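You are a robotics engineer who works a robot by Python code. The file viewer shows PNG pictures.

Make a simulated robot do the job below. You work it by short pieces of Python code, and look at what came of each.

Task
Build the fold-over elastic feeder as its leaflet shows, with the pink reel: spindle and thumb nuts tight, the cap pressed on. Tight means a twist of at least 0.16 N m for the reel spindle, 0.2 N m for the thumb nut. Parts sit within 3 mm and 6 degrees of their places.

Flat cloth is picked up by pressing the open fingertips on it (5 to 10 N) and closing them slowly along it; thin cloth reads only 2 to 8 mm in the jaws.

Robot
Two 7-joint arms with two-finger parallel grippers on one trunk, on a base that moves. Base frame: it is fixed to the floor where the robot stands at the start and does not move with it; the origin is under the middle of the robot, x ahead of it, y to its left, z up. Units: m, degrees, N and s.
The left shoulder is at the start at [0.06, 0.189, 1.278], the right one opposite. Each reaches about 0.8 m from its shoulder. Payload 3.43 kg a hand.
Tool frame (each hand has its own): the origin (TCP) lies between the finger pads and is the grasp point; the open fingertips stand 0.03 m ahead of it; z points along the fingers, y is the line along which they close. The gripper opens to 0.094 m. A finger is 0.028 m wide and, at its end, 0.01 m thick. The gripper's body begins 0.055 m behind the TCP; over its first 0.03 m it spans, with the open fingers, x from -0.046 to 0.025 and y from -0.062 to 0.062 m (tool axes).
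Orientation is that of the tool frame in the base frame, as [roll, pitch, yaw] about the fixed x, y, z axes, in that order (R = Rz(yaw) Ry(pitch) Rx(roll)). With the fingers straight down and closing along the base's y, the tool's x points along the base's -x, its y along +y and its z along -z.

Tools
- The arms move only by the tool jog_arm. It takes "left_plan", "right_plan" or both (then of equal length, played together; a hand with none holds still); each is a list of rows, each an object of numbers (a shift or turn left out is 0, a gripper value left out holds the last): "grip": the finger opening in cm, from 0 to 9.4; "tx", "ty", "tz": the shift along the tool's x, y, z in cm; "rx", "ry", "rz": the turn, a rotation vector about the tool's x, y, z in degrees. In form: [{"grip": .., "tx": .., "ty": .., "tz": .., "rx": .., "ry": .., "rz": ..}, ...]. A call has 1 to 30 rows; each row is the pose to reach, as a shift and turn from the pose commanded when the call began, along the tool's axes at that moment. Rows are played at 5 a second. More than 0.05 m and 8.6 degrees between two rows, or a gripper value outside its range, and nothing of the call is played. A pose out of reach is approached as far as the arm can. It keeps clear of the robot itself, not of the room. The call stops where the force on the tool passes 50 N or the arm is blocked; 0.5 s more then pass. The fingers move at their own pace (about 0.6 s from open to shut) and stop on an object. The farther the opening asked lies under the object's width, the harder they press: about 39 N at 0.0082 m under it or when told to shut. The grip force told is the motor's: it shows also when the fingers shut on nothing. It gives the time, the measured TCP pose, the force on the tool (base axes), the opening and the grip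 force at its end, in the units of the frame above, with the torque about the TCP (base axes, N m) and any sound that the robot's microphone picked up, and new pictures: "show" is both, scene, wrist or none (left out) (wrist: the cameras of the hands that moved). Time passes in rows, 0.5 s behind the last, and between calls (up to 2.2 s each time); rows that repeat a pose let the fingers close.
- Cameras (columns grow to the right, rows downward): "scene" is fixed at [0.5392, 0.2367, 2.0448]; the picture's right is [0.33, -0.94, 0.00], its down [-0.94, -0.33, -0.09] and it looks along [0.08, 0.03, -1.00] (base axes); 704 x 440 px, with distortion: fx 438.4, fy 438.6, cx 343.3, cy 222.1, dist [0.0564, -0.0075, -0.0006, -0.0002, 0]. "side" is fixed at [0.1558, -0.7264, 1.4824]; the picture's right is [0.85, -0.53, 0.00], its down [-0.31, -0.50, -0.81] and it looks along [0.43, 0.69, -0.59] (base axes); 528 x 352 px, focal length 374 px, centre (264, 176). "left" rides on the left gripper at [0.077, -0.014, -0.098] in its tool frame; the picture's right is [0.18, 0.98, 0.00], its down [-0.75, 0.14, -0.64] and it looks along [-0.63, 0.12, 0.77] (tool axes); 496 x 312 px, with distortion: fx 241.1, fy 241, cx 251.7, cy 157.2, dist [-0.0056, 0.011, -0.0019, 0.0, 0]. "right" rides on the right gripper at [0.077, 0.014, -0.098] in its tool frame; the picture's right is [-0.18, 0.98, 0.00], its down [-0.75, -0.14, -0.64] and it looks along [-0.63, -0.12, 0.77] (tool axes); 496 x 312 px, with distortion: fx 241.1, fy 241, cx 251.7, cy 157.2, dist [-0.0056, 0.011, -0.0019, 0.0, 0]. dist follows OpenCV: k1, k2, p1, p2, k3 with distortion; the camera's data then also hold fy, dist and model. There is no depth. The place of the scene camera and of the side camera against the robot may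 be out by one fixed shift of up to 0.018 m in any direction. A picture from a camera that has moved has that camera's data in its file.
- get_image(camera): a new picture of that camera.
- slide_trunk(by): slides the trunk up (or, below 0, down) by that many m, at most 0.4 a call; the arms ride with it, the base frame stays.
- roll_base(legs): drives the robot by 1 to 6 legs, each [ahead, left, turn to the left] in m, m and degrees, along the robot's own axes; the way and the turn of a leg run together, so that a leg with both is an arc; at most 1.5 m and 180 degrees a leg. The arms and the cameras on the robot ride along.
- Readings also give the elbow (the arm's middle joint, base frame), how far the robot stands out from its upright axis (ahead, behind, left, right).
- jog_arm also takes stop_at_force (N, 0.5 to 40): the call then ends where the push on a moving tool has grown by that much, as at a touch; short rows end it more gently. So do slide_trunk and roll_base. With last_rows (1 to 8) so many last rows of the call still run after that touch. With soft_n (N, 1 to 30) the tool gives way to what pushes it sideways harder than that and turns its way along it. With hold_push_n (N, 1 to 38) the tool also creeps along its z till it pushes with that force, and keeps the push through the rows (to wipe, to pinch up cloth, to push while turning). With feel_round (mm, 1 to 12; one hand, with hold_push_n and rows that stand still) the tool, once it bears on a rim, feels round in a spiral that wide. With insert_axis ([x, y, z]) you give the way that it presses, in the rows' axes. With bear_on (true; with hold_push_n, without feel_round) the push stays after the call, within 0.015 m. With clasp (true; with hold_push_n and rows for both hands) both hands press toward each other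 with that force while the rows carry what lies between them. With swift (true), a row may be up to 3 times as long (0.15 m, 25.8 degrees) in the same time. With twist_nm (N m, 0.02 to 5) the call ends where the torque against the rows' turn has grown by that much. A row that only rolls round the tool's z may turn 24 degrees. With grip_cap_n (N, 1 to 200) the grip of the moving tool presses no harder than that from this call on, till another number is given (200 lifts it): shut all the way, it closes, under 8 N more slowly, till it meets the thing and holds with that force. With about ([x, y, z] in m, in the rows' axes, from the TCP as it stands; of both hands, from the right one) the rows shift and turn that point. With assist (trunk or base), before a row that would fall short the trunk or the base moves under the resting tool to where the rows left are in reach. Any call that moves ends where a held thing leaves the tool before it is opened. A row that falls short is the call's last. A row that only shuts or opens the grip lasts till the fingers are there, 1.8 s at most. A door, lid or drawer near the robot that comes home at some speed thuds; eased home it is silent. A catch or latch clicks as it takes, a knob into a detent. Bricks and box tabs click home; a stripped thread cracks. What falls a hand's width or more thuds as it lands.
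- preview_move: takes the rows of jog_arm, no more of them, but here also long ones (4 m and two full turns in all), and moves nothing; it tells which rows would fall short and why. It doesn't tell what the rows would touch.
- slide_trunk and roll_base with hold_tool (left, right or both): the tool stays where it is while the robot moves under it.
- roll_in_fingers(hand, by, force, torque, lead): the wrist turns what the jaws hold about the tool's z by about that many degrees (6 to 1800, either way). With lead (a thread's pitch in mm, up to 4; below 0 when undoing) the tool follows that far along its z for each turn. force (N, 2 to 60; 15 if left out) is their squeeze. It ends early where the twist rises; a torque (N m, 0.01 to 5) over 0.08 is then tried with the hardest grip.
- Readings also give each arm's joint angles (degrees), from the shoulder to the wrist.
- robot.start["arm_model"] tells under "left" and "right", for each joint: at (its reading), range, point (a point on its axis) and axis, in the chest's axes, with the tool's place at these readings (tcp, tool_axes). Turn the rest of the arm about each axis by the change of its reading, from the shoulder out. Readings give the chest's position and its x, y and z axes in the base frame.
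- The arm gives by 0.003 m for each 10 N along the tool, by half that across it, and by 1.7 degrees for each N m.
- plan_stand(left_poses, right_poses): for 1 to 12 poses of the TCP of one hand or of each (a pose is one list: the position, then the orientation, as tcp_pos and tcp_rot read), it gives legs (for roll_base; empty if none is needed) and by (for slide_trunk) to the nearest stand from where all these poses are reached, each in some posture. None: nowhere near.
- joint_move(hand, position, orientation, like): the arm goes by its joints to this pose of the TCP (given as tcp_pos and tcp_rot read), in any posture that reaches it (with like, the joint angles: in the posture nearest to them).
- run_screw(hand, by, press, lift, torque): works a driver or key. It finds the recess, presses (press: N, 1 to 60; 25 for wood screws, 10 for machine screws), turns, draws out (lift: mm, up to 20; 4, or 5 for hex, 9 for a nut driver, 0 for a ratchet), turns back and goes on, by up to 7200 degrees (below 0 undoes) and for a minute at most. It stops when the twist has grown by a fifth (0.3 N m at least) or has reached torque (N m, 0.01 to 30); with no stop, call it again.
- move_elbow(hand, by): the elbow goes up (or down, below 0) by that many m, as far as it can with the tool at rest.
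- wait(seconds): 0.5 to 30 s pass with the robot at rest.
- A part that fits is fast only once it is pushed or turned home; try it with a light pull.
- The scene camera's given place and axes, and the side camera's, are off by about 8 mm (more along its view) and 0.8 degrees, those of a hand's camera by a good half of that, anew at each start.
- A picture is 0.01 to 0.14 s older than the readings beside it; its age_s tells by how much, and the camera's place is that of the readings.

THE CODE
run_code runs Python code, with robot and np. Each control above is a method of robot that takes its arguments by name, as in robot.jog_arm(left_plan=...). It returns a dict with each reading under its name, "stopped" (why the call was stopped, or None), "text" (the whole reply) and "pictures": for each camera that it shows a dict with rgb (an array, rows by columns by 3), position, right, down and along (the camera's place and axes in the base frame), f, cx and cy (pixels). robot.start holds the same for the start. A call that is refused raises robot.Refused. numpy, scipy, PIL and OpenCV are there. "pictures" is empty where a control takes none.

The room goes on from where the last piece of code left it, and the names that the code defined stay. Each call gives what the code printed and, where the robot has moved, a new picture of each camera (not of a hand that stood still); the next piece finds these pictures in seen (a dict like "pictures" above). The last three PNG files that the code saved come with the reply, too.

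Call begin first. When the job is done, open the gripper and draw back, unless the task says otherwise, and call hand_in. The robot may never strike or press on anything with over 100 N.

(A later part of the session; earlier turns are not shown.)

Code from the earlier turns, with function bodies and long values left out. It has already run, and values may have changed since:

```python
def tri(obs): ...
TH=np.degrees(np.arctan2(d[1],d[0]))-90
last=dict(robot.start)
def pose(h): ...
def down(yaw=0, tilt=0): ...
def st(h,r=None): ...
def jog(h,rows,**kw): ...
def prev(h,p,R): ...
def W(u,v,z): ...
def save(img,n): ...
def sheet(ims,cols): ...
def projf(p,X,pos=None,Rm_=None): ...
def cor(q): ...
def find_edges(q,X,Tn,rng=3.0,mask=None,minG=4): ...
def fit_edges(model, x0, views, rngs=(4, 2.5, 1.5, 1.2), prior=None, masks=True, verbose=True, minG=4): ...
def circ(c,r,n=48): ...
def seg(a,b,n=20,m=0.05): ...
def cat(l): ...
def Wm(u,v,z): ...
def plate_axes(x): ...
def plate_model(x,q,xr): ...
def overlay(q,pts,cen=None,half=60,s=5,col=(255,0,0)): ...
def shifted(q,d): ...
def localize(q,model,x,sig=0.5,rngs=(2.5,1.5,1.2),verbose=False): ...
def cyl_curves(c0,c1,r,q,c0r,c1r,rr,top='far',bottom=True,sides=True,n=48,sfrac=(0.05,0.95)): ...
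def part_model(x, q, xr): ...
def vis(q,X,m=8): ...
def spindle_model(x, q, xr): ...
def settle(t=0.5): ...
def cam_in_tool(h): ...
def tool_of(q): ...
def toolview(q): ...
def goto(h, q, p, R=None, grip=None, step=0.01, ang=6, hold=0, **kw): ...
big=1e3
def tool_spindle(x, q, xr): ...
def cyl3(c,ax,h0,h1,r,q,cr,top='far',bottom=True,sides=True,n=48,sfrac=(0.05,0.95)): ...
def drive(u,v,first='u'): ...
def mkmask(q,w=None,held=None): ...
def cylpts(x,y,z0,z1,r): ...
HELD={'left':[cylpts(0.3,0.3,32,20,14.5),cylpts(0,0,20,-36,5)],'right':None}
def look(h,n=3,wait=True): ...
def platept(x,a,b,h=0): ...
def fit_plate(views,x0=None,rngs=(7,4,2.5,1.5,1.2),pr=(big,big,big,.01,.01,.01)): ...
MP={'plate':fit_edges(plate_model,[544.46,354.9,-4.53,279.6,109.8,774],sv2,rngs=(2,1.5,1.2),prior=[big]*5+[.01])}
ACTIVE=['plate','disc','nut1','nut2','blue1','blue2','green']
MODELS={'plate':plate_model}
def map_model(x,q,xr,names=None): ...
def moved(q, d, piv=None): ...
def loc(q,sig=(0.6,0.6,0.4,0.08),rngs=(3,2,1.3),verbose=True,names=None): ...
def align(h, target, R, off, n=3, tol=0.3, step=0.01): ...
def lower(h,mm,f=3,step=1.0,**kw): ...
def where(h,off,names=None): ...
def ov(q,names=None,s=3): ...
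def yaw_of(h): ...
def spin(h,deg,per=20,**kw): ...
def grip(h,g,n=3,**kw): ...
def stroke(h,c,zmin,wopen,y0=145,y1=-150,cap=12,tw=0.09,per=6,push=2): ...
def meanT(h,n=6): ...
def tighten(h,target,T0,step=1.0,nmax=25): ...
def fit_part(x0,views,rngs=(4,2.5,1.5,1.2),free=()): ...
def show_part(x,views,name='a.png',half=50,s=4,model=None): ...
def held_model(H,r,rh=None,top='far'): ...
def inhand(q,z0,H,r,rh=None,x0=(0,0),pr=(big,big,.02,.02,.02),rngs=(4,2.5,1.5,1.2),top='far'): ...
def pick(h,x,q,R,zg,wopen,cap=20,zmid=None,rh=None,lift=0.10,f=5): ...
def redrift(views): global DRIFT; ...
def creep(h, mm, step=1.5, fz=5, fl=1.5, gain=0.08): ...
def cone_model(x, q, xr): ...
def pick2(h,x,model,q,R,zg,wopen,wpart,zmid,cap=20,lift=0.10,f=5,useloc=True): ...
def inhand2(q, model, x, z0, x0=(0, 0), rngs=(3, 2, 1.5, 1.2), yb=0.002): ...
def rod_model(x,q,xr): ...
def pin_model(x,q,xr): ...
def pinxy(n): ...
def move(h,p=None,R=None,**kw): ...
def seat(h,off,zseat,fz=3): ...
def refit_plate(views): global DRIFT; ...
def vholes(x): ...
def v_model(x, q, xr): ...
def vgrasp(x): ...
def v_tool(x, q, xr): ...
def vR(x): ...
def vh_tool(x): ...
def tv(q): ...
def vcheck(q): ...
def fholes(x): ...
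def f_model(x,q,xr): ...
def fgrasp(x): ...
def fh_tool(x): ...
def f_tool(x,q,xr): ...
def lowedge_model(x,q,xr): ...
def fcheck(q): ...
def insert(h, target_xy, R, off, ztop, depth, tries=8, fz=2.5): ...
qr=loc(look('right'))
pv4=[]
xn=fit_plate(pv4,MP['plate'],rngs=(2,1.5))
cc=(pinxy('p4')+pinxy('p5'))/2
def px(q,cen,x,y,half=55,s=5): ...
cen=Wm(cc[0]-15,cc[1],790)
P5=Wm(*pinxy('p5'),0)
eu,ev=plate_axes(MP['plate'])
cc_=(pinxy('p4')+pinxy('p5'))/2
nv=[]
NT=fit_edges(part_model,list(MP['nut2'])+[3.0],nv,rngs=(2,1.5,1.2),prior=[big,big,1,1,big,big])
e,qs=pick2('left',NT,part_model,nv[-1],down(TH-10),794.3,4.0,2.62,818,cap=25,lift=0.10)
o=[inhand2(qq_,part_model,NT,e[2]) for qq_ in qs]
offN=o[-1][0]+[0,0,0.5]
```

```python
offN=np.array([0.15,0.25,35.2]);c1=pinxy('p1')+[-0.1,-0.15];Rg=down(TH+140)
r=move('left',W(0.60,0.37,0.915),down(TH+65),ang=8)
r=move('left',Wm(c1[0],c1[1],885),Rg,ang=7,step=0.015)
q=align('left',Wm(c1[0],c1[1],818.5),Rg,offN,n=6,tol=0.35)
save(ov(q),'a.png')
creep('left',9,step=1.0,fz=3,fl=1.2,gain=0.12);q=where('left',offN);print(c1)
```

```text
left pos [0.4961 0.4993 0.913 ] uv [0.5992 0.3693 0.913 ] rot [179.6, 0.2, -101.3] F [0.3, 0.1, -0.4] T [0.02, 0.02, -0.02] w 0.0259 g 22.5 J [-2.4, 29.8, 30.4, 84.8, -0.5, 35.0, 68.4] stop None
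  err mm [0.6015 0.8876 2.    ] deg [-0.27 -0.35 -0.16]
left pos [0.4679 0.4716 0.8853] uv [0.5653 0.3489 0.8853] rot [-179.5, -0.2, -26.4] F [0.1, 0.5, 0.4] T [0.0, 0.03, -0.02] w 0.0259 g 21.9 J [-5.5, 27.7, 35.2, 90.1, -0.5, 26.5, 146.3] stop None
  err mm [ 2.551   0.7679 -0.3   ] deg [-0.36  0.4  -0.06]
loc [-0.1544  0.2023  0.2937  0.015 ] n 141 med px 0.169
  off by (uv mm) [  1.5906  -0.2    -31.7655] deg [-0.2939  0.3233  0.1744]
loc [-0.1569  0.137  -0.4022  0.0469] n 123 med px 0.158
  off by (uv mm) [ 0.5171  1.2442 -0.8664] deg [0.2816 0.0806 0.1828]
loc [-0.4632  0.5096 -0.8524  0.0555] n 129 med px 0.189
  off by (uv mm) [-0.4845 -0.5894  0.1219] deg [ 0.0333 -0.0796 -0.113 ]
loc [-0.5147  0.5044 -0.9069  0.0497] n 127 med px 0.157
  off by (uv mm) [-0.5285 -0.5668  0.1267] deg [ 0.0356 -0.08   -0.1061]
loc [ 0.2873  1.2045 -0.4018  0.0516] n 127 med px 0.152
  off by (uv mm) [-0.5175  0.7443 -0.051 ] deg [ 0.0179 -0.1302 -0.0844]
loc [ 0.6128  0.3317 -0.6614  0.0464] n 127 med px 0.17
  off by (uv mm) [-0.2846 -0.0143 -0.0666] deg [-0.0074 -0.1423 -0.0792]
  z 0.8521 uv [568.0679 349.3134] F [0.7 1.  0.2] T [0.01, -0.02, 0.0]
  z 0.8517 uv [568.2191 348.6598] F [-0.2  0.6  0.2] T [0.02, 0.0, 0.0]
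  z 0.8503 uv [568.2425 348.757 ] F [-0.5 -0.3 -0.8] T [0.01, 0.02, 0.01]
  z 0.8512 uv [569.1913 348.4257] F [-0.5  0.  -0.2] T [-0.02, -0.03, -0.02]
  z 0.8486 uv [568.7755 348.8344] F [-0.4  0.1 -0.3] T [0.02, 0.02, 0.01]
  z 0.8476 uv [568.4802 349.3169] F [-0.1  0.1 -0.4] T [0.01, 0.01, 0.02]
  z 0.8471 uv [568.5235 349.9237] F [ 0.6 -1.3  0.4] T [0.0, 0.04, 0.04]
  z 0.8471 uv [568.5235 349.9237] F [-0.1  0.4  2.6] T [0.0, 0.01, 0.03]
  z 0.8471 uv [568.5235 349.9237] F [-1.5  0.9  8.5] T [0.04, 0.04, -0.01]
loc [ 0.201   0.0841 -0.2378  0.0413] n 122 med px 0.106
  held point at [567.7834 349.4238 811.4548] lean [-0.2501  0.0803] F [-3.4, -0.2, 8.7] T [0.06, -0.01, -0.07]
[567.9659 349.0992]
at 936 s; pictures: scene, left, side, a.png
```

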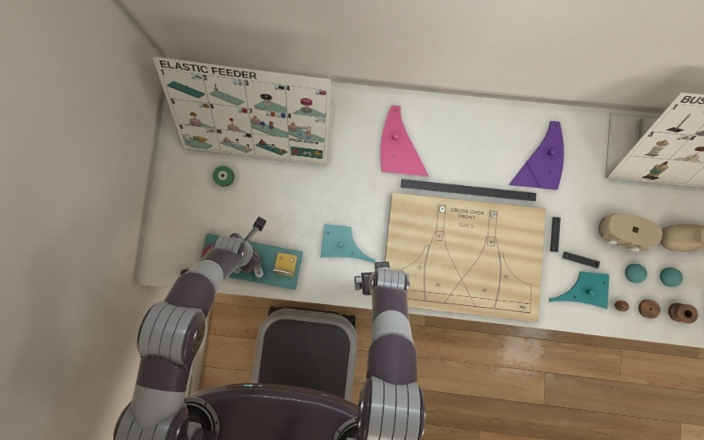

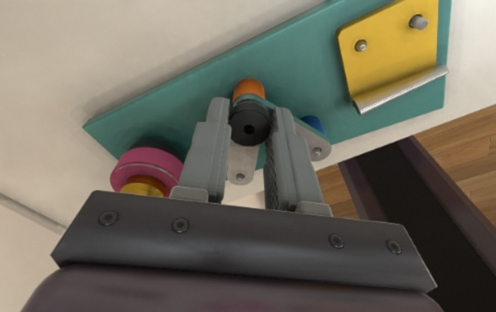

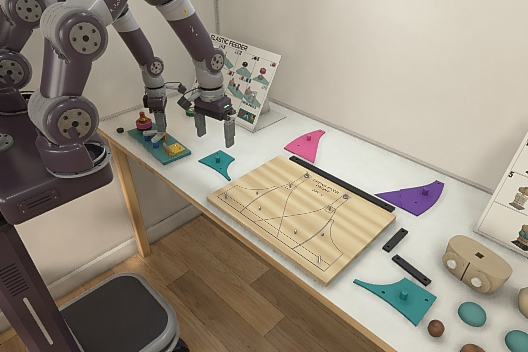

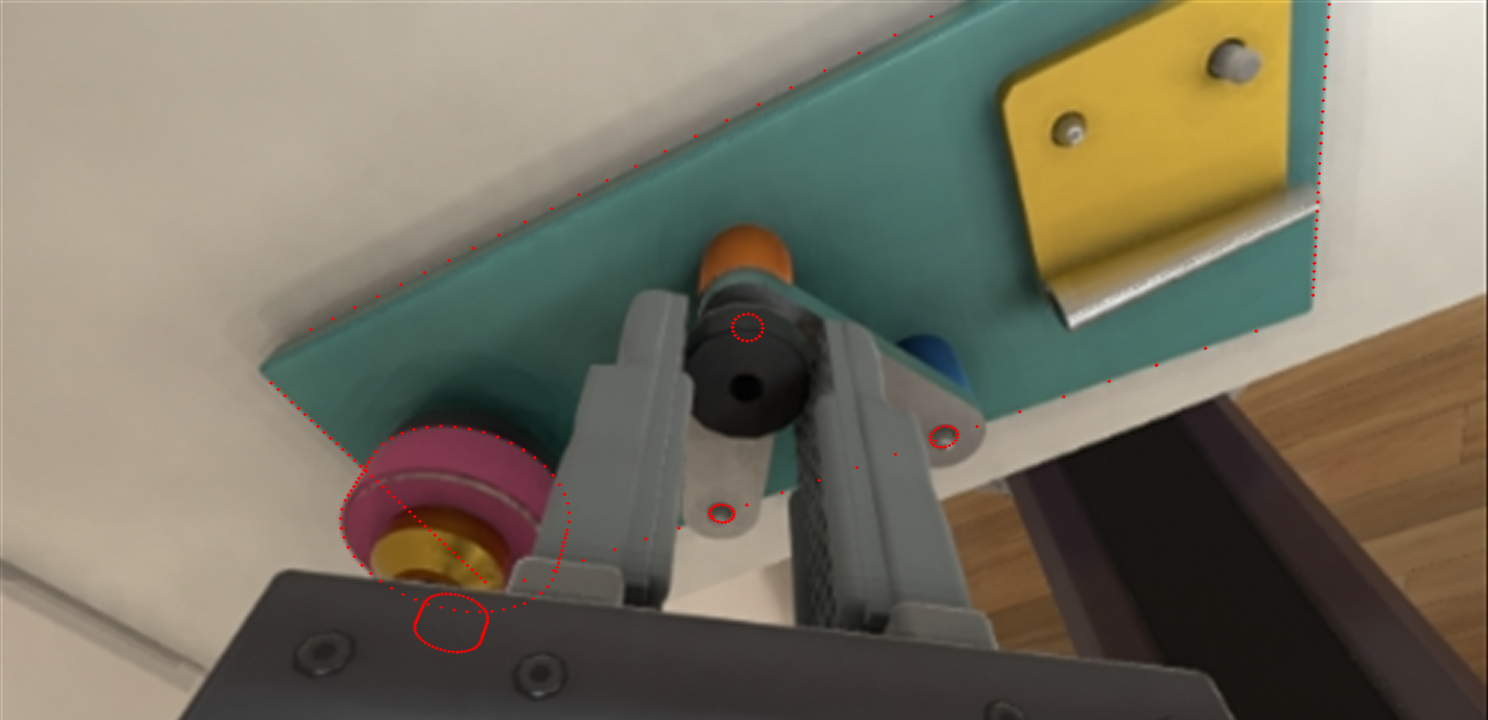

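```python
ACTIVE.append('fo')
r=jog('left',[dict(tz=-0.1)]*3);st('left')
r=spin('left',290,per=6,hold_push_n=4,twist_nm=0.12);st('left');q=where('left',offN)
def pulltest(h,lim=-1.5,n=7):
    z0=pose(h)[0][2];k=0
    for i in range(n):
        r=jog(h,[dict(tz=-0.06)]*4);k+=1;print('  ',last[h+'_tcp_pos'],last[h+'_mean force'])
        if last[h+'_mean force'][2]<lim:
            jog(h,[dict(tz=0.08)]*3);return True
    return False
caught=pulltest('left');print(caught)
```

```text
left pos [0.4709 0.4733 0.8471] uv [0.5686 0.3499 0.8471] rot [180.0, 0.2, -26.5] F [-2.1, -0.3, 6.6] T [0.08, -0.03, -0.04] w 0.0259 g 22.0 J [-5.4, 34.0, 36.3, 86.3, -0.3, 23.6, 146.2] stop None
left pos [0.4709 0.4733 0.8458] uv [0.5686 0.3499 0.8458] rot [-179.9, 0.1, 43.6] F [-1.5, -1.4, 2.1] T [-0.06, 0.01, 0.02] w 0.0258 g 20.9 J [-5.4, 34.2, 36.2, 86.5, 0.0, 23.1, -144.1] stop None
loc [-0.8107 -0.6426 -0.3091  0.0164] n 102 med px 0.176
  held point at [567.7476 349.1109 810.1911] lean [-0.1837  0.0093] F [-2.4, 0.4, 2.6] T [-0.04, 0.03, 0.02]
   [0.4709, 0.4734, 0.8458] [-0.9, -2.46, 0.73]
   [0.4709, 0.4734, 0.8457] [-1.36, -2.94, 0.49]
   [0.4709, 0.4734, 0.8458] [-1.12, -2.37, 0.26]
   [0.4709, 0.4735, 0.8458] [-0.55, -3.07, -2.5]
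True
at 952 s; pictures: scene, left, side
```

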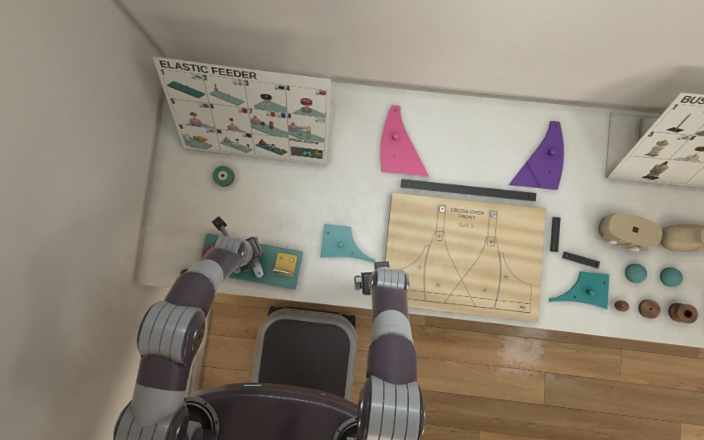

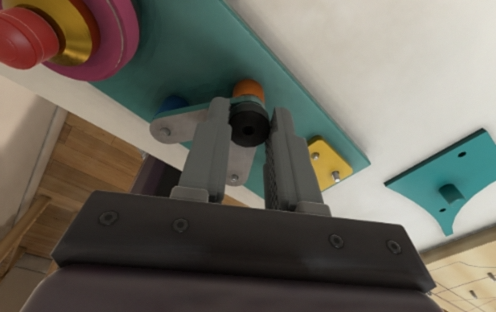

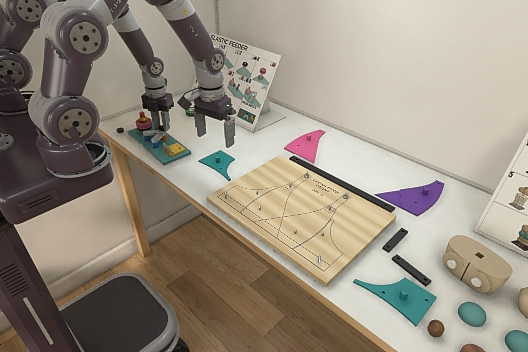

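```python
cN=Wm(c1[0]+0.1,c1[1]+0.2,0)
for i in range(4):
    r=stroke('left',cN,0.8433,3.6,y0=140,y1=-150,per=5)
    if r['stopped']:break
q=where('left',offN);print(fit_plate([q],MP['plate'],rngs=(3,2,1.5))-MP['plate'])
```

```text
left pos [0.4711 0.473  0.8501] uv [0.5687 0.3496 0.8501] rot [180.0, 0.0, -26.4] F [1.7, 1.7, 0.2] T [-0.01, -0.05, -0.03] w 0.0259 g 9.5 J [-5.4, 33.5, 36.5, 86.5, 0.2, 23.4, 145.7] stop None
left pos [0.4703 0.4712 0.8477] uv [0.5675 0.348  0.8477] rot [-179.9, -0.1, 43.7] F [-0.2, 1.6, 2.7] T [-0.01, -0.03, 0.03] w 0.0254 g 11.4 J [-5.5, 33.9, 36.1, 86.8, -0.3, 23.1, -143.7] stop None
left pos [0.4692 0.4728 0.8456] uv [0.5669 0.3498 0.8456] rot [-179.9, -0.2, -26.8] F [-1.0, -2.8, 0.7] T [-0.01, 0.02, -0.02] w 0.0255 g 10.4 J [-5.3, 33.8, 36.7, 86.6, -0.1, 22.8, 145.5] stop None
left pos [0.4705 0.4734 0.8452] uv [0.5683 0.3501 0.8452] rot [179.6, -0.1, 43.6] F [2.2, -4.8, 2.3] T [-0.03, -0.07, 0.0] w 0.0255 g 10.4 J [-5.2, 34.1, 36.4, 86.7, 0.7, 22.4, -145.0] stop None
left pos [0.4703 0.4728 0.845 ] uv [0.5679 0.3496 0.845 ] rot [179.9, 0.0, -26.8] F [-2.4, -0.6, -0.5] T [-0.08, 0.06, 0.03] w 0.025 g 10.9 J [-5.3, 34.2, 36.3, 86.4, 0.2, 23.0, 145.2] stop None
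left pos [0.4696 0.4719 0.8443] uv [0.567  0.3488 0.8443] rot [179.8, 0.0, 43.4] F [-0.7, -3.6, 2.7] T [-0.12, -0.02, 0.04] w 0.025 g 11.0 J [-5.3, 34.4, 36.3, 86.6, 0.4, 22.6, -144.8] stop None
left pos [0.4699 0.473  0.8435] uv [0.5676 0.3498 0.8435] rot [-179.8, 0.2, -26.8] F [-0.7, -3.9, 0.6] T [-0.01, 0.01, -0.02] w 0.0253 g 11.3 J [-5.5, 34.3, 36.6, 86.1, -0.6, 23.0, 146.3] stop None
STOPPED stopped in row 28 (left hand): the torque grew by the amount asked; the commanded pose is now the measured one
left pos [0.4691 0.4722 0.8429] uv [0.5666 0.3493 0.8429] rot [-179.9, 0.1, 52.1] F [0.8, -3.3, 0.4] T [-0.15, -0.05, 0.0] w 0.0253 g 10.9 J [-5.3, 35.0, 35.6, 86.8, 0.1, 22.7, -135.7] stop stopped in row 28 (left hand): the torque grew by the amount asked; the commanded pose is now the measured one
loc [ 0.6971  0.4468 -0.3276  0.0462] n 59 med px 0.225
  held point at [568.2538 349.2554 807.5083] lean [-0.1074 -0.005 ] F [1.2, -2.3, 0.4] T [-0.1, -0.04, -0.07]
fit [544.309  354.8271  -4.7115 279.8693 109.7889 773.9972] n [12] med px 0.062
[-0.1499 -0.3135 -0.1611 -0.      0.     -0.    ]
at 1033 s; pictures: scene, left, side
```

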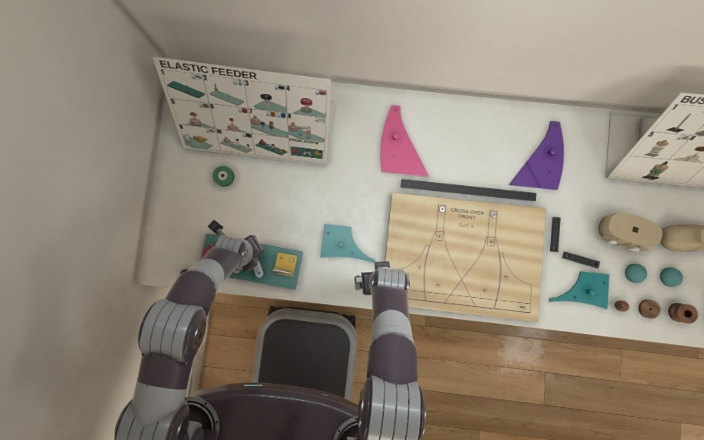

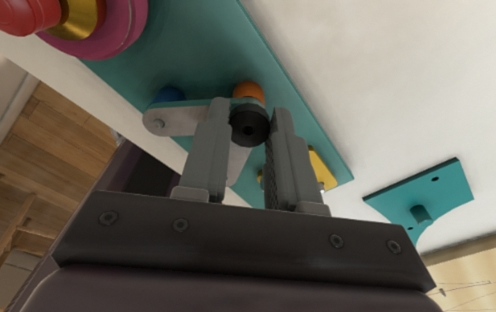

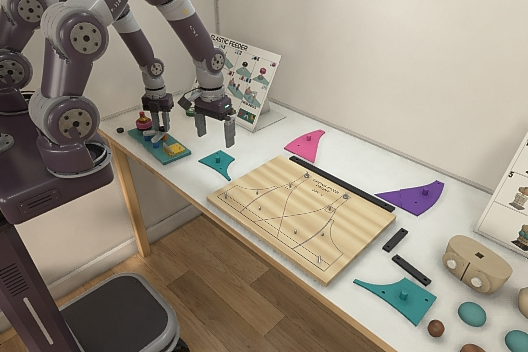

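```python
y=yaw_of('left');grip('left',3.6);spin('left',-150);move('left',np.array([cN[0],cN[1],0.8435]),down(TH+y+150),quiet=True)
T0,F0=meanT('left',8);print('free',T0,F0)
qa=look('left')
grip('left',0,5,grip_cap_n=35);T,F=meanT('left',3);print('gripped',T,F,last['left_gripper_width'])
r=jog('left',[dict(tz=0)]*10,hold_push_n=8);T,F=meanT('left',3);print('pressed',T,F)
ok=tighten('left',0.22,T0,step=2.0,nmax=14)
qb=look('left')
print(fit_plate([qa],MP['plate'],rngs=(3,2,1.5))-MP['plate']);print(fit_plate([qb],MP['plate'],rngs=(4,3,2,1.5))-MP['plate'])
```

```text
free [-0.0012  0.0113  0.0037] [-0.3625 -0.0625  0.1   ]
gripped [ 0.05    0.01   -0.0267] [0.0667 0.7    0.2333] 0.0249
pressed [ 0.0767  0.1367 -0.12  ] [-4.3333  0.3667 10.5667]
0 yaw 6.3 z 0.8432 T [ 0.0979  0.0954 -0.0871] F [-2.7     0.1333  7.5   ]
1 yaw 4.6 z 0.8425 T [0.0946 0.0954 0.0729] F [-0.5667  0.7333  6.7   ]
2 yaw 2.9 z 0.8425 T [-0.0354  0.0054  0.1062] F [-1.9333  1.0667  9.7667]
3 yaw 0.7 z 0.8424 T [-0.0421 -0.0113  0.1129] F [-1.2333  0.6667  6.9   ]
4 yaw -1.0 z 0.8424 T [-0.0821 -0.0013  0.1162] F [-1.2667  0.8333  6.5333]
5 yaw -3.0 z 0.8423 T [-0.0788  0.0754  0.1929] F [-2.5667 -3.1     6.7   ]
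6 yaw -5.0 z 0.8422 T [-0.0587  0.0287  0.2296] F [-0.7667 -1.5333  6.6667]
   mean [-0.0354  0.0437  0.2162] [-0.4167 -2.1333  6.6667]
fit [543.9564 354.7897  -4.3035 279.8676 109.7889 773.9942] n [38] med px 0.155
[-0.5026 -0.3509  0.2469 -0.0018  0.     -0.003 ]
fit [544.3976 355.8428  -4.6001 279.8712 109.7889 774.0004] n [48] med px 0.076
[-0.0613  0.7021 -0.0497  0.0019  0.      0.0032]
at 1067 s; pictures: scene, left, side
```

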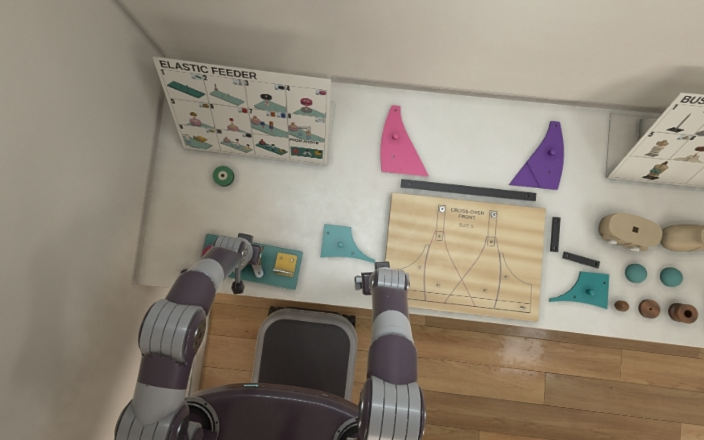

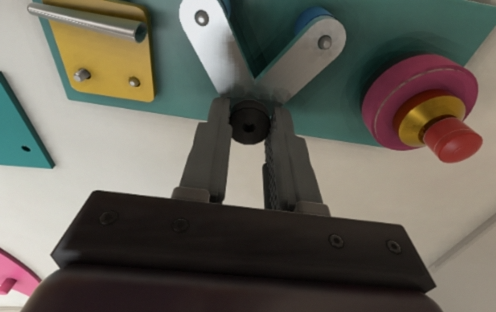

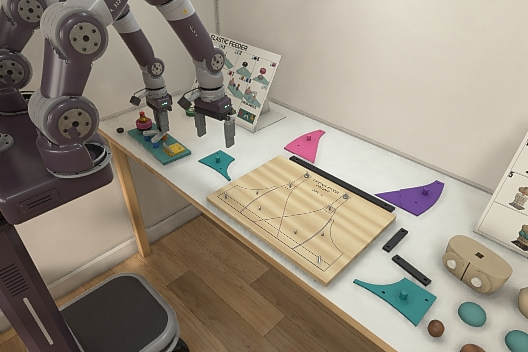

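```python
ok=tighten('left',0.31,T0,step=1.5,nmax=12)
qb=look('left');print(ok,fit_plate([qb],MP['plate'],rngs=(4,3,2,1.5))-MP['plate'])
```

```text
0 yaw -6.3 z 0.8422 T [-0.0221  0.0187  0.2529] F [-0.9333 -2.6     6.9667]
1 yaw -8.0 z 0.8422 T [-0.0154  0.0254  0.2529] F [-1.  -2.4  6.6]
2 yaw -9.3 z 0.8422 T [-0.0121  0.0254  0.2729] F [-0.3667 -1.9667  6.6333]
3 yaw -10.7 z 0.8426 T [-0.0354  0.0254  0.2863] F [ 0.4    -1.4667  6.7   ]
4 yaw -12.5 z 0.8426 T [-0.0587  0.0054  0.2529] F [-0.4333 -5.      6.3   ]
5 yaw -14.0 z 0.8425 T [0.0613 0.0454 0.2496] F [-2.4333 -2.2     6.5667]
6 yaw -15.3 z 0.8425 T [-0.0421  0.0754  0.2596] F [-0.6333 -1.5667  6.8333]
7 yaw -16.8 z 0.8425 T [-0.0154  0.0154  0.3462] F [-0.4333 -2.0667  6.9667]
   mean [-0.0204  0.0554  0.2729] [-0.75   -2.0167  6.7333]
8 yaw -18.2 z 0.8424 T [-0.1254  0.0654  0.3563] F [-0.2667 -1.9     7.0333]
   mean [-0.1854  0.1421  0.2929] [-0.6667 -1.1167  6.4333]
9 yaw -19.7 z 0.8422 T [-0.0621 -0.0379  0.3829] F [ 0.6    -5.8333  6.1   ]
   mean [-0.0338 -0.0312  0.2429] [ 0.7833 -5.3167  6.3833]
10 yaw -21.2 z 0.8421 T [ 0.0046 -0.0312  0.4163] F [ 0.9667 -5.2     6.1333]
   mean [ 0.0012 -0.0196  0.4079] [ 0.7333 -4.9     6.5   ]
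fit [544.5636 354.3638  -4.5052 279.8699 109.7889 773.9981] n [58] med px 0.061
True [ 0.1046 -0.7768  0.0452  0.0005  0.      0.0009]
at 1104 s; pictures: scene, left, side
```

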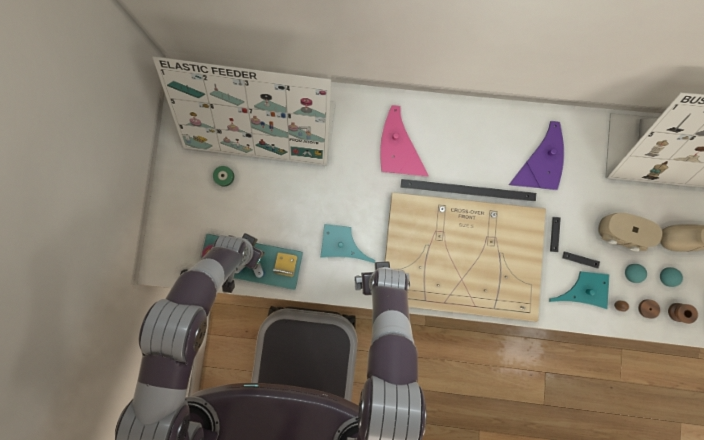

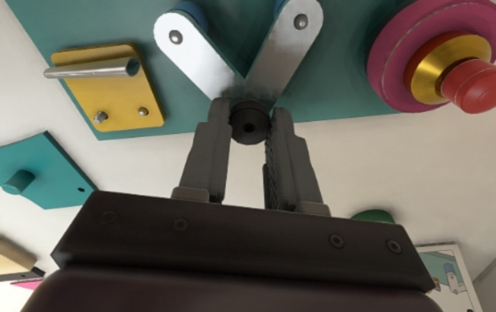

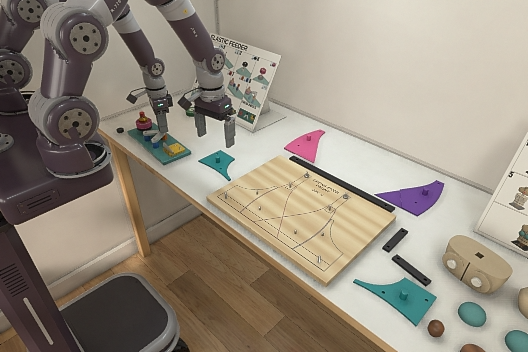

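```python
r=jog('left',[dict(tz=-0.15)]*3);st('left');grip('left',3.8,4);st('left');HELD['left']=None
r=jog('left',[dict(tz=-1.5*i) for i in range(1,6)]);st('left')
w1=loc(look('left'))
r=move('left',W(0.53,0.50,0.92),down(TH+60),grip=6.0,ang=8);w2=loc(look('left'))
r=move('left',W(0.485,0.54,0.90),down(TH-5),ang=8);w3=loc(look('left'))
print(fit_plate([w1,w2,w3],MP['plate'],rngs=(2,1.5))-MP['plate'])
NT1=NT.copy();NT1[:2]=MP['nut1'][:2];NT1=fit_edges(part_model,NT1,[w2,w3],rngs=(3,2,1.5),prior=[big,big,.02,.02,.02,.02])
c1=pinxy('p1');n1=fit_edges(part_model,[c1[0],c1[1],811.9,821.2,13.25,3.2],[w1,w3],rngs=(2,1.5,1.2),prior=[big,big,1,1,.02,.02])
show_part(NT1,[w2,w3],half=30,s=7)
prev('left',Wm(NT1[0],NT1[1],794),down(TH-5))
```

```text
left pos [0.4726 0.4722 0.8421] uv [0.57   0.3484 0.8421] rot [-180.0, 0.0, 172.2] F [0.3, -2.3, 3.5] T [0.05, -0.03, 0.38] w 0.0251 g 34.2 J [-5.4, 35.2, 35.8, 86.1, 0.1, 22.8, -15.5] stop None
left pos [0.4722 0.4722 0.843 ] uv [0.5696 0.3485 0.843 ] rot [-180.0, 0.0, 172.3] F [0.6, 1.6, 0.2] T [0.01, -0.02, -0.02] w 0.0383 g 0.1 J [-5.5, 35.1, 35.8, 86.2, 0.1, 22.9, -15.4] stop None
left pos [0.4732 0.4741 0.9178] uv [0.571  0.3501 0.9178] rot [180.0, 0.0, 171.5] F [-0.7, -0.9, -1.0] T [0.02, 0.01, 0.0] w 0.0383 g 0.1 J [-5.1, 25.0, 32.3, 91.2, 0.0, 31.5, -16.6] stop None
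loc [-0.4361  0.7325 -1.0441 -0.0057] n 206 med px 0.172
left pos [0.3972 0.6104 0.9178] uv [0.5291 0.5004 0.9178] rot [-179.9, -0.1, -106.5] F [0.1, 0.3, -0.5] T [-0.01, 0.01, 0.0] w 0.0604 g 0.0 J [18.1, 20.6, 34.4, 96.9, 0.3, 28.1, 42.1] stop None
  err mm [ 1.0117 -0.2136  2.2   ] deg [0.12 0.07 0.04]
loc [ 0.4711 -0.5271 -0.2257  0.1113] n 205 med px 0.118
left pos [0.3432 0.6374 0.8997] uv [0.4829 0.5393 0.8997] rot [-179.6, -0.2, -171.4] F [-0.5, 0.4, 0.2] T [0.0, -0.01, -0.01] w 0.0604 g 0.1 J [27.1, 19.1, 37.7, 100.8, 0.6, 22.7, -32.2] stop None
  err mm [1.8976 1.1395 0.3   ] deg [ 0.43 -0.14 -0.06]
loc [ 1.404  -0.0004 -1.3143  0.0331] n 121 med px 0.196
fit [544.4713 355.0347  -4.4943 279.8702 109.7889 773.9979] n [62, 44, 8] med px 0.085
[ 0.0124 -0.1059  0.0562  0.0008 -0.      0.0007]
fit [490.354  533.6057 763.8365 773.0778  13.2465   3.1951] n [88, 88] med px 0.212
fit [568.1502 349.0923 811.8274 821.3968  13.1784   3.1962] n [87, 88] med px 0.204
every row is in reach
at 1115 s; pictures: scene, left, side, a.png
```

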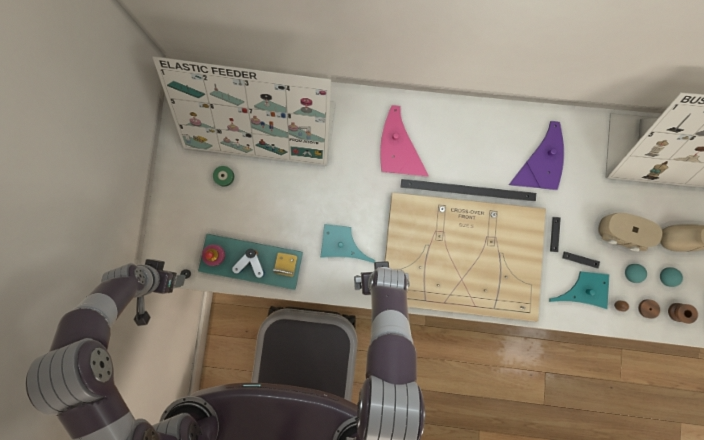

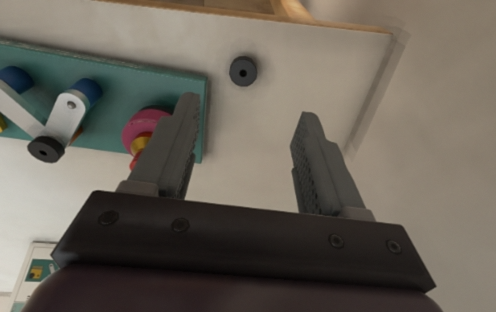

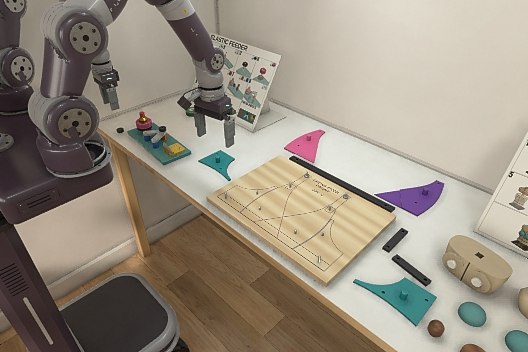

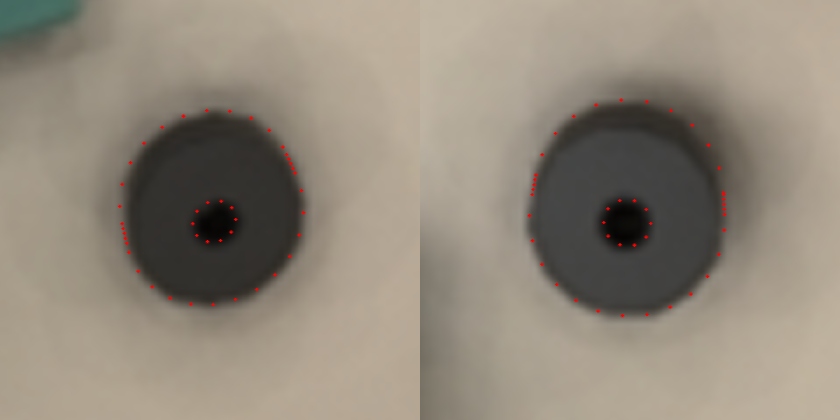

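```python
MP['nutA']=n1[:5].copy();ACTIVE.append('nutA')
r=move('left',W(0.487,0.525,0.895),down(TH+80),ang=8);q=loc(look('left'))
NT1=fit_edges(part_model,NT1,[q],rngs=(3,2,1.5),prior=[big,big,.02,.02,.02,.02])
e,qs=pick2('left',NT1,part_model,q,down(TH+80),794.3,4.0,2.62,818,cap=25,lift=0.12)
o=[inhand2(qq_,part_model,NT1,e[2]) for qq_ in qs];save(sheet([a[1] for a in o],3),'a.png');offN=o[-1][0]+[0,0,0.4];print(offN)
ACTIVE.remove('nut1');HELD['left']=[cylpts(offN[0],offN[1],offN[2]-4,offN[2]-14,13.5)]
```

```text
left pos [0.3502 0.6246 0.8955] uv [0.4867 0.5253 0.8955] rot [-179.6, 0.1, -86.3] F [0.2, -0.4, -0.7] T [0.0, 0.0, 0.01] w 0.0604 g 0.1 J [24.4, 18.9, 38.3, 101.9, 0.2, 20.3, 56.1] stop None
  err mm [ 0.3538 -0.1754 -0.5   ] deg [-0.13  0.39 -0.16]
loc [ 0.6412  0.0889 -0.54    0.0555] n 132 med px 0.114
fit [490.2434 533.9578 763.8372 773.0767  13.2351   3.2084] n [88] med px 0.109
loc [ 0.1488  1.0682 -1.0668  0.0691] n 134 med px 0.162
fit [490.2479 534.1323 763.8341 773.0794  13.2229   3.2365] n [88] med px 0.142
tool [0.4915 0.5339 0.816 ]
left pos [0.3511 0.6352 0.7969] uv [0.4901 0.5353 0.7969] rot [-179.9, -0.2, -86.5] F [0.8, 0.9, 0.0] T [-0.02, 0.03, -0.01] w 0.0404 g 0.1 J [25.9, 35.9, 42.6, 90.7, 0.6, 10.7, 53.9] stop None
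loc [ 0.2149  0.2953 -1.0523  0.067 ] n 121 med px 0.207
fit [490.2582 534.2343 763.8301 773.0832  13.2214   3.2238] n [88] med px 0.19
part in tool [ 1.4327 -1.1042 35.9091]
loc [ 0.1002  0.0388 -0.2697  0.1381] n 118 med px 0.137
fit [490.2111 534.2456 763.8298 773.0828  13.2008   3.2206] n [88] med px 0.175
part in tool [-0.6452  0.381  34.3419]
left pos [0.3517 0.6336 0.7952] uv [0.4903 0.5337 0.7952] rot [179.9, 0.4, -86.5] F [-0.4, -0.7, 1.2] T [-0.02, 0.0, 0.02] w 0.0257 g 22.5 J [25.3, 36.0, 42.7, 90.8, -1.6, 10.3, 56.7] stop None
left pos [0.3522 0.6327 0.9157] uv [0.4905 0.5327 0.9157] rot [179.9, 0.4, -86.5] F [0.5, 0.2, -0.1] T [-0.02, 0.01, 0.0] w 0.0257 g 22.2 J [25.2, 17.2, 36.3, 102.0, -0.7, 24.4, 55.8] stop None
fit [  0.7064   0.4132 763.8298 773.0826  13.1948   3.217 ] n [88] med px 0.16
fit [  0.677    0.182  763.8329 773.0809  13.23     3.2186] n [54] med px 0.154
fit [  0.6188   0.2117 763.8327 773.0814  13.2304   3.2398] n [54] med px 0.237
[-0.6188  0.2117 34.7419]
at 1131 s; pictures: scene, left, side, a.png
```

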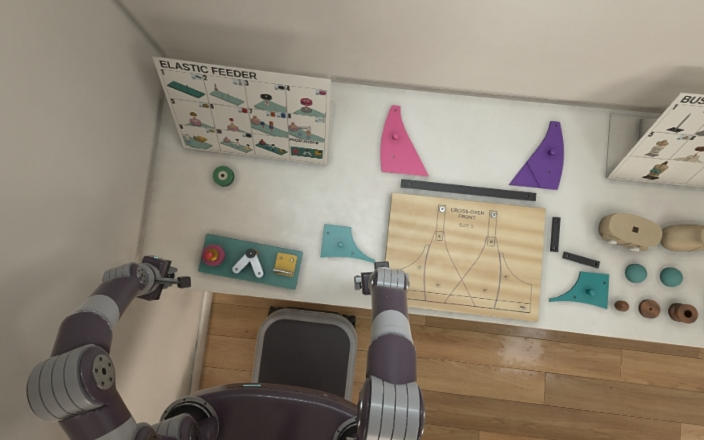

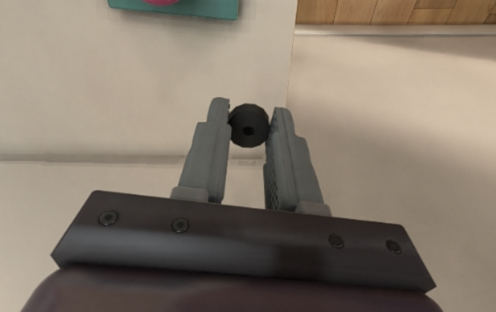

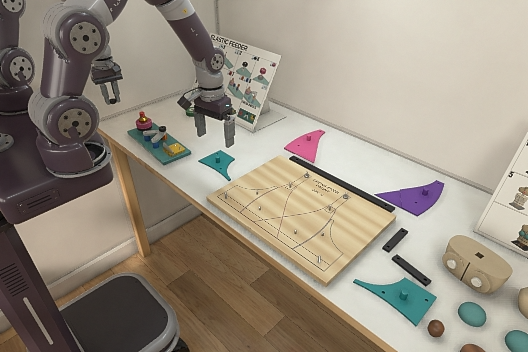

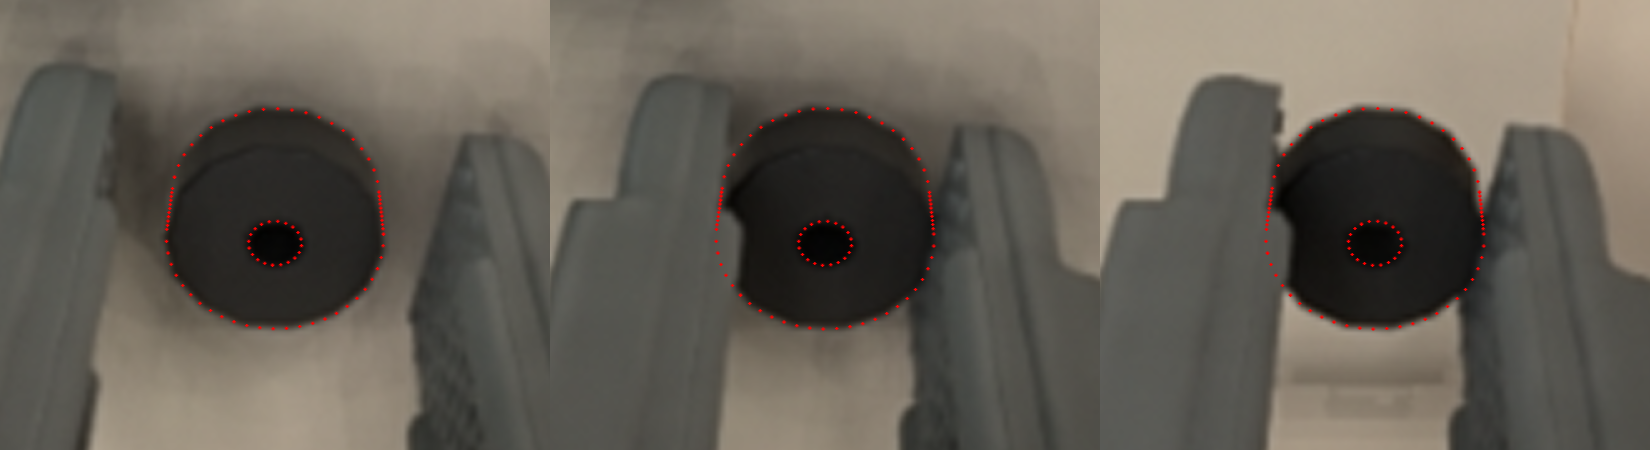

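```python
import inspect
print(pinxy('p5'),offN,HELD)
```

```text
[561.0743 237.4515] [-0.6188  0.2117 34.7419] {'left': [array([[ 0.0129,  0.0002,  0.0307],
       [ 0.0119,  0.0054,  0.0307],
       [ 0.0089,  0.0098,  0.0307],
       [ 0.0045,  0.0127,  0.0307],
       [-0.0006,  0.0137,  0.0307],
       [-0.0058,  0.0127,  0.0307],
       [-0.0102,  0.0098,  0.0307],
       [-0.0131,  0.0054,  0.0307],
       [-0.0141,  0.0002,  0.0307],
       [-0.0131, -0.005 ,  0.0307],
       [-0.0102, -0.0093,  0.0307],
       [-0.0058, -0.0123,  0.0307],
       [-0.0006, -0.0133,  0.0307],
       [ 0.0045, -0.0123,  0.0307],
       [ 0.0089, -0.0093,  0.0307],
       [ 0.0119, -0.005 ,  0.0307],
       [ 0.0129,  0.0002,  0.0207],
       [ 0.0119,  0.0054,  0.0207],
       [ 0.0089,  0.0098,  0.0207],
       [ 0.0045,  0.0127,  0.0207],
       [-0.0006,  0.0137,  0.0207],
       [-0.0058,  0.0127,  0.0207],
       [-0.0102,  0.0098,  0.0207],
       [-0.0131,  0.0054,  0.0207],
       [-0.0141,  0.0002,  0.0207],
       [-0.0131, -0.005 ,  0.0207],
       [-0.0102, -0.0093,  0.0207],
       [-0.0058, -0.0123,  0.0207],
       [-0.0006, -0.0133,  0.0207],
       [ 0.0045, -0.0123,  0.0207],
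       [ 0.0089, -0.0093,  0.0207],
       [ 0.0119, -0.005 ,  0.0207]])], 'right': None}
at 1131 s; pictures: none, as the robot has not moved
```

```python
st('right');st('left')
move('right',W(0.50,-0.10,0.98),quiet=True);st('right')
c=np.array([561.15,237.5])
p=pose('left')[0]
move('left',W(0.4905,0.5327,0.925),quiet=True)
move('left',W(c[0]/1000,c[1]/1000+0.12,0.925),down(TH+100),quiet=True);st('left')
move('left',W(c[0]/1000,c[1]/1000,0.905),down(TH+130),quiet=True);st('left')
q=loc(look('left'));save(ov(q),'a.png') if ov(q) is not None else None
```

```text
right pos [0.5228 0.127  0.9594] uv [0.538  0.0011 0.9594] rot [-179.8, 0.1, -156.6] F [-0.3, -0.6, -0.7] T [0.02, 0.02, -0.01] w 0.0937 g 0.0 J [1.2, 23.3, 16.7, 109.4, -0.3, 30.4, -11.3] stop None
left pos [0.3523 0.633  0.9154] uv [0.4907 0.5329 0.9154] rot [179.9, 0.4, -86.5] F [-0.1, -0.5, -0.5] T [0.0, 0.0, -0.01] w 0.0257 g 22.8 J [25.3, 17.2, 36.3, 102.0, -0.7, 24.3, 55.8] stop None
right pos [0.5095 0.0198 0.9794] uv [ 0.5    -0.1     0.9794] rot [180.0, 0.2, -156.6] F [-0.5, 0.2, -0.9] T [0.0, 0.01, -0.01] w 0.0937 g 0.1 J [18.7, 17.9, 16.8, 113.4, 0.2, 31.6, -29.2] stop None
left pos [0.4626 0.475  0.926 ] uv [0.5609 0.3535 0.926 ] rot [179.8, -0.2, -66.6] F [-0.1, -0.2, -0.7] T [0.02, 0.0, -0.01] w 0.0257 g 23.2 J [-4.6, 22.7, 32.2, 93.9, 0.5, 31.3, 104.6] stop None
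left pos [0.4916 0.365  0.9027] uv [0.5634 0.2398 0.9027] rot [-179.6, 0.1, -36.2] F [-0.4, 0.9, -0.8] T [-0.03, -0.01, 0.0] w 0.0257 g 22.8 J [-21.0, 30.0, 30.9, 86.8, -0.8, 32.0, 152.4] stop None
loc [ 0.7689  0.2985 -0.2572 -0.0553] n 158 med px 0.228
at 1137 s; pictures: scene, right, left, side, a.png
```

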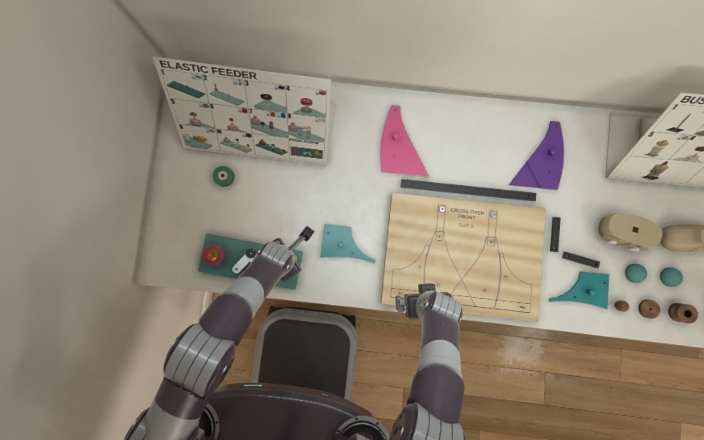

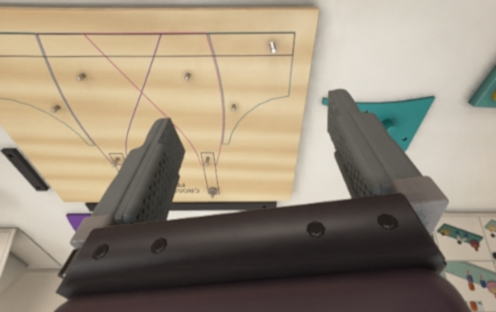

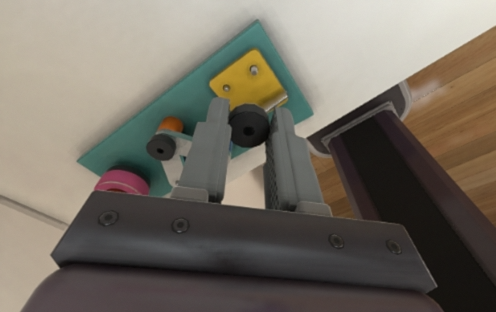

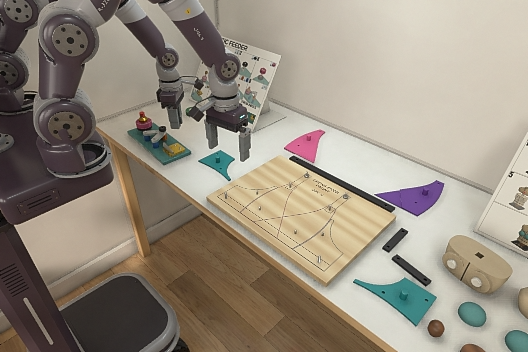

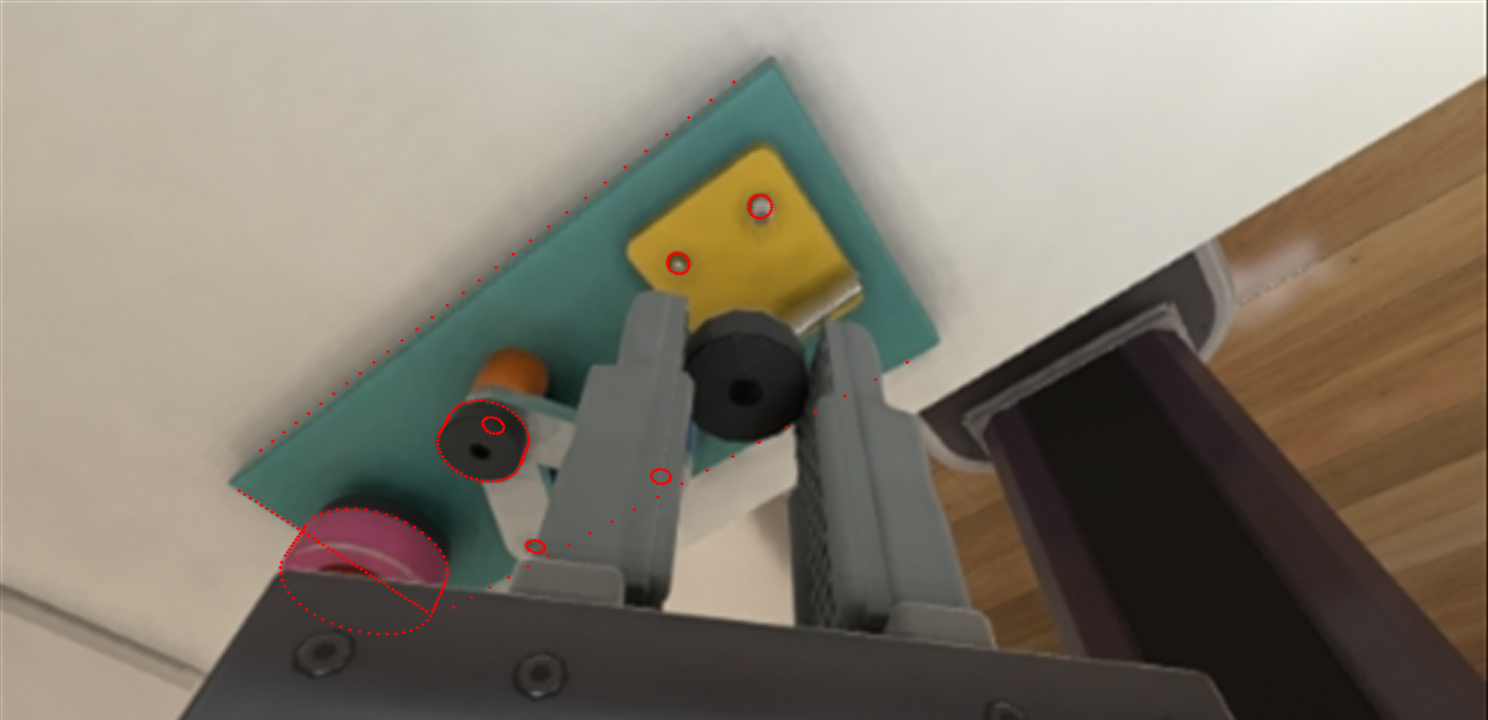

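```python
Rg=down(TH+130)
q=align('left',Wm(c[0],c[1],791.8+20),Rg,offN,n=3,tol=0.5)
q=align('left',Wm(c[0],c[1],791.8+3.5),Rg,offN,n=5,tol=0.35)
st('left');save(ov(q),'a.png')
```

```text
loc [ 0.7967  0.3678 -0.293  -0.079 ] n 158 med px 0.218
  off by (uv mm) [ -1.6958  -3.3231 -56.0747] deg [-0.4613  0.1227 -0.1434]
loc [-0.0259  0.2552 -0.6918  0.0679] n 83 med px 0.171
  off by (uv mm) [ 0.7981 -0.4778  0.0568] deg [-0.0145  0.1445 -0.2613]
loc [ 0.0193  0.1411 -0.3873  0.1149] n 76 med px 0.173
  off by (uv mm) [ 0.0711 -0.8571 -0.5663] deg [ 0.2287 -0.401   0.2502]
loc [ 0.7905  0.0963 -0.4361  0.0785] n 76 med px 0.178
  off by (uv mm) [0.262  0.2997 0.375 ] deg [-0.0065 -0.0493 -0.229 ]
loc [ 0.7688  0.0778 -0.475   0.0887] n 75 med px 0.189
  off by (uv mm) [  0.2637   0.2621 -16.0898] deg [-0.0059 -0.0526 -0.2406]
loc [-0.002  -0.1227 -1.3572  0.1507] n 42 med px 0.064
  off by (uv mm) [ 0.8947 -0.4634  0.1096] deg [-0.2854  0.298   0.2435]
loc [ 0.4301 -0.0595 -0.6306  0.0551] n 46 med px 0.07
  off by (uv mm) [-0.4262  1.3362 -1.0588] deg [ 0.3565  0.0182 -0.2654]
loc [ 0.3462 -0.0194 -1.8373  0.0723] n 42 med px 0.059
  off by (uv mm) [ 0.051  -1.2321  0.9567] deg [-0.2456 -0.2517  0.2724]
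loc [ 0.4231  0.0142 -1.1433  0.048 ] n 49 med px 0.081
  off by (uv mm) [0.0003 0.4676 0.3199] deg [ 0.1399  0.31   -0.2587]
loc [ 0.7671 -0.0377 -1.9902  0.0889] n 43 med px 0.05
  off by (uv mm) [-0.2878  1.1314 -1.2623] deg [ 0.2244 -0.0011  0.0865]
left pos [0.4906 0.3616 0.8337] uv [0.5616 0.2367 0.8337] rot [179.8, -0.2, -36.7] F [0.2, 0.8, -0.1] T [-0.04, 0.04, 0.03] w 0.0257 g 22.3 J [-21.2, 39.9, 33.6, 81.6, 0.5, 24.7, 151.0] stop None
at 1148 s; pictures: scene, left, side, a.png
```

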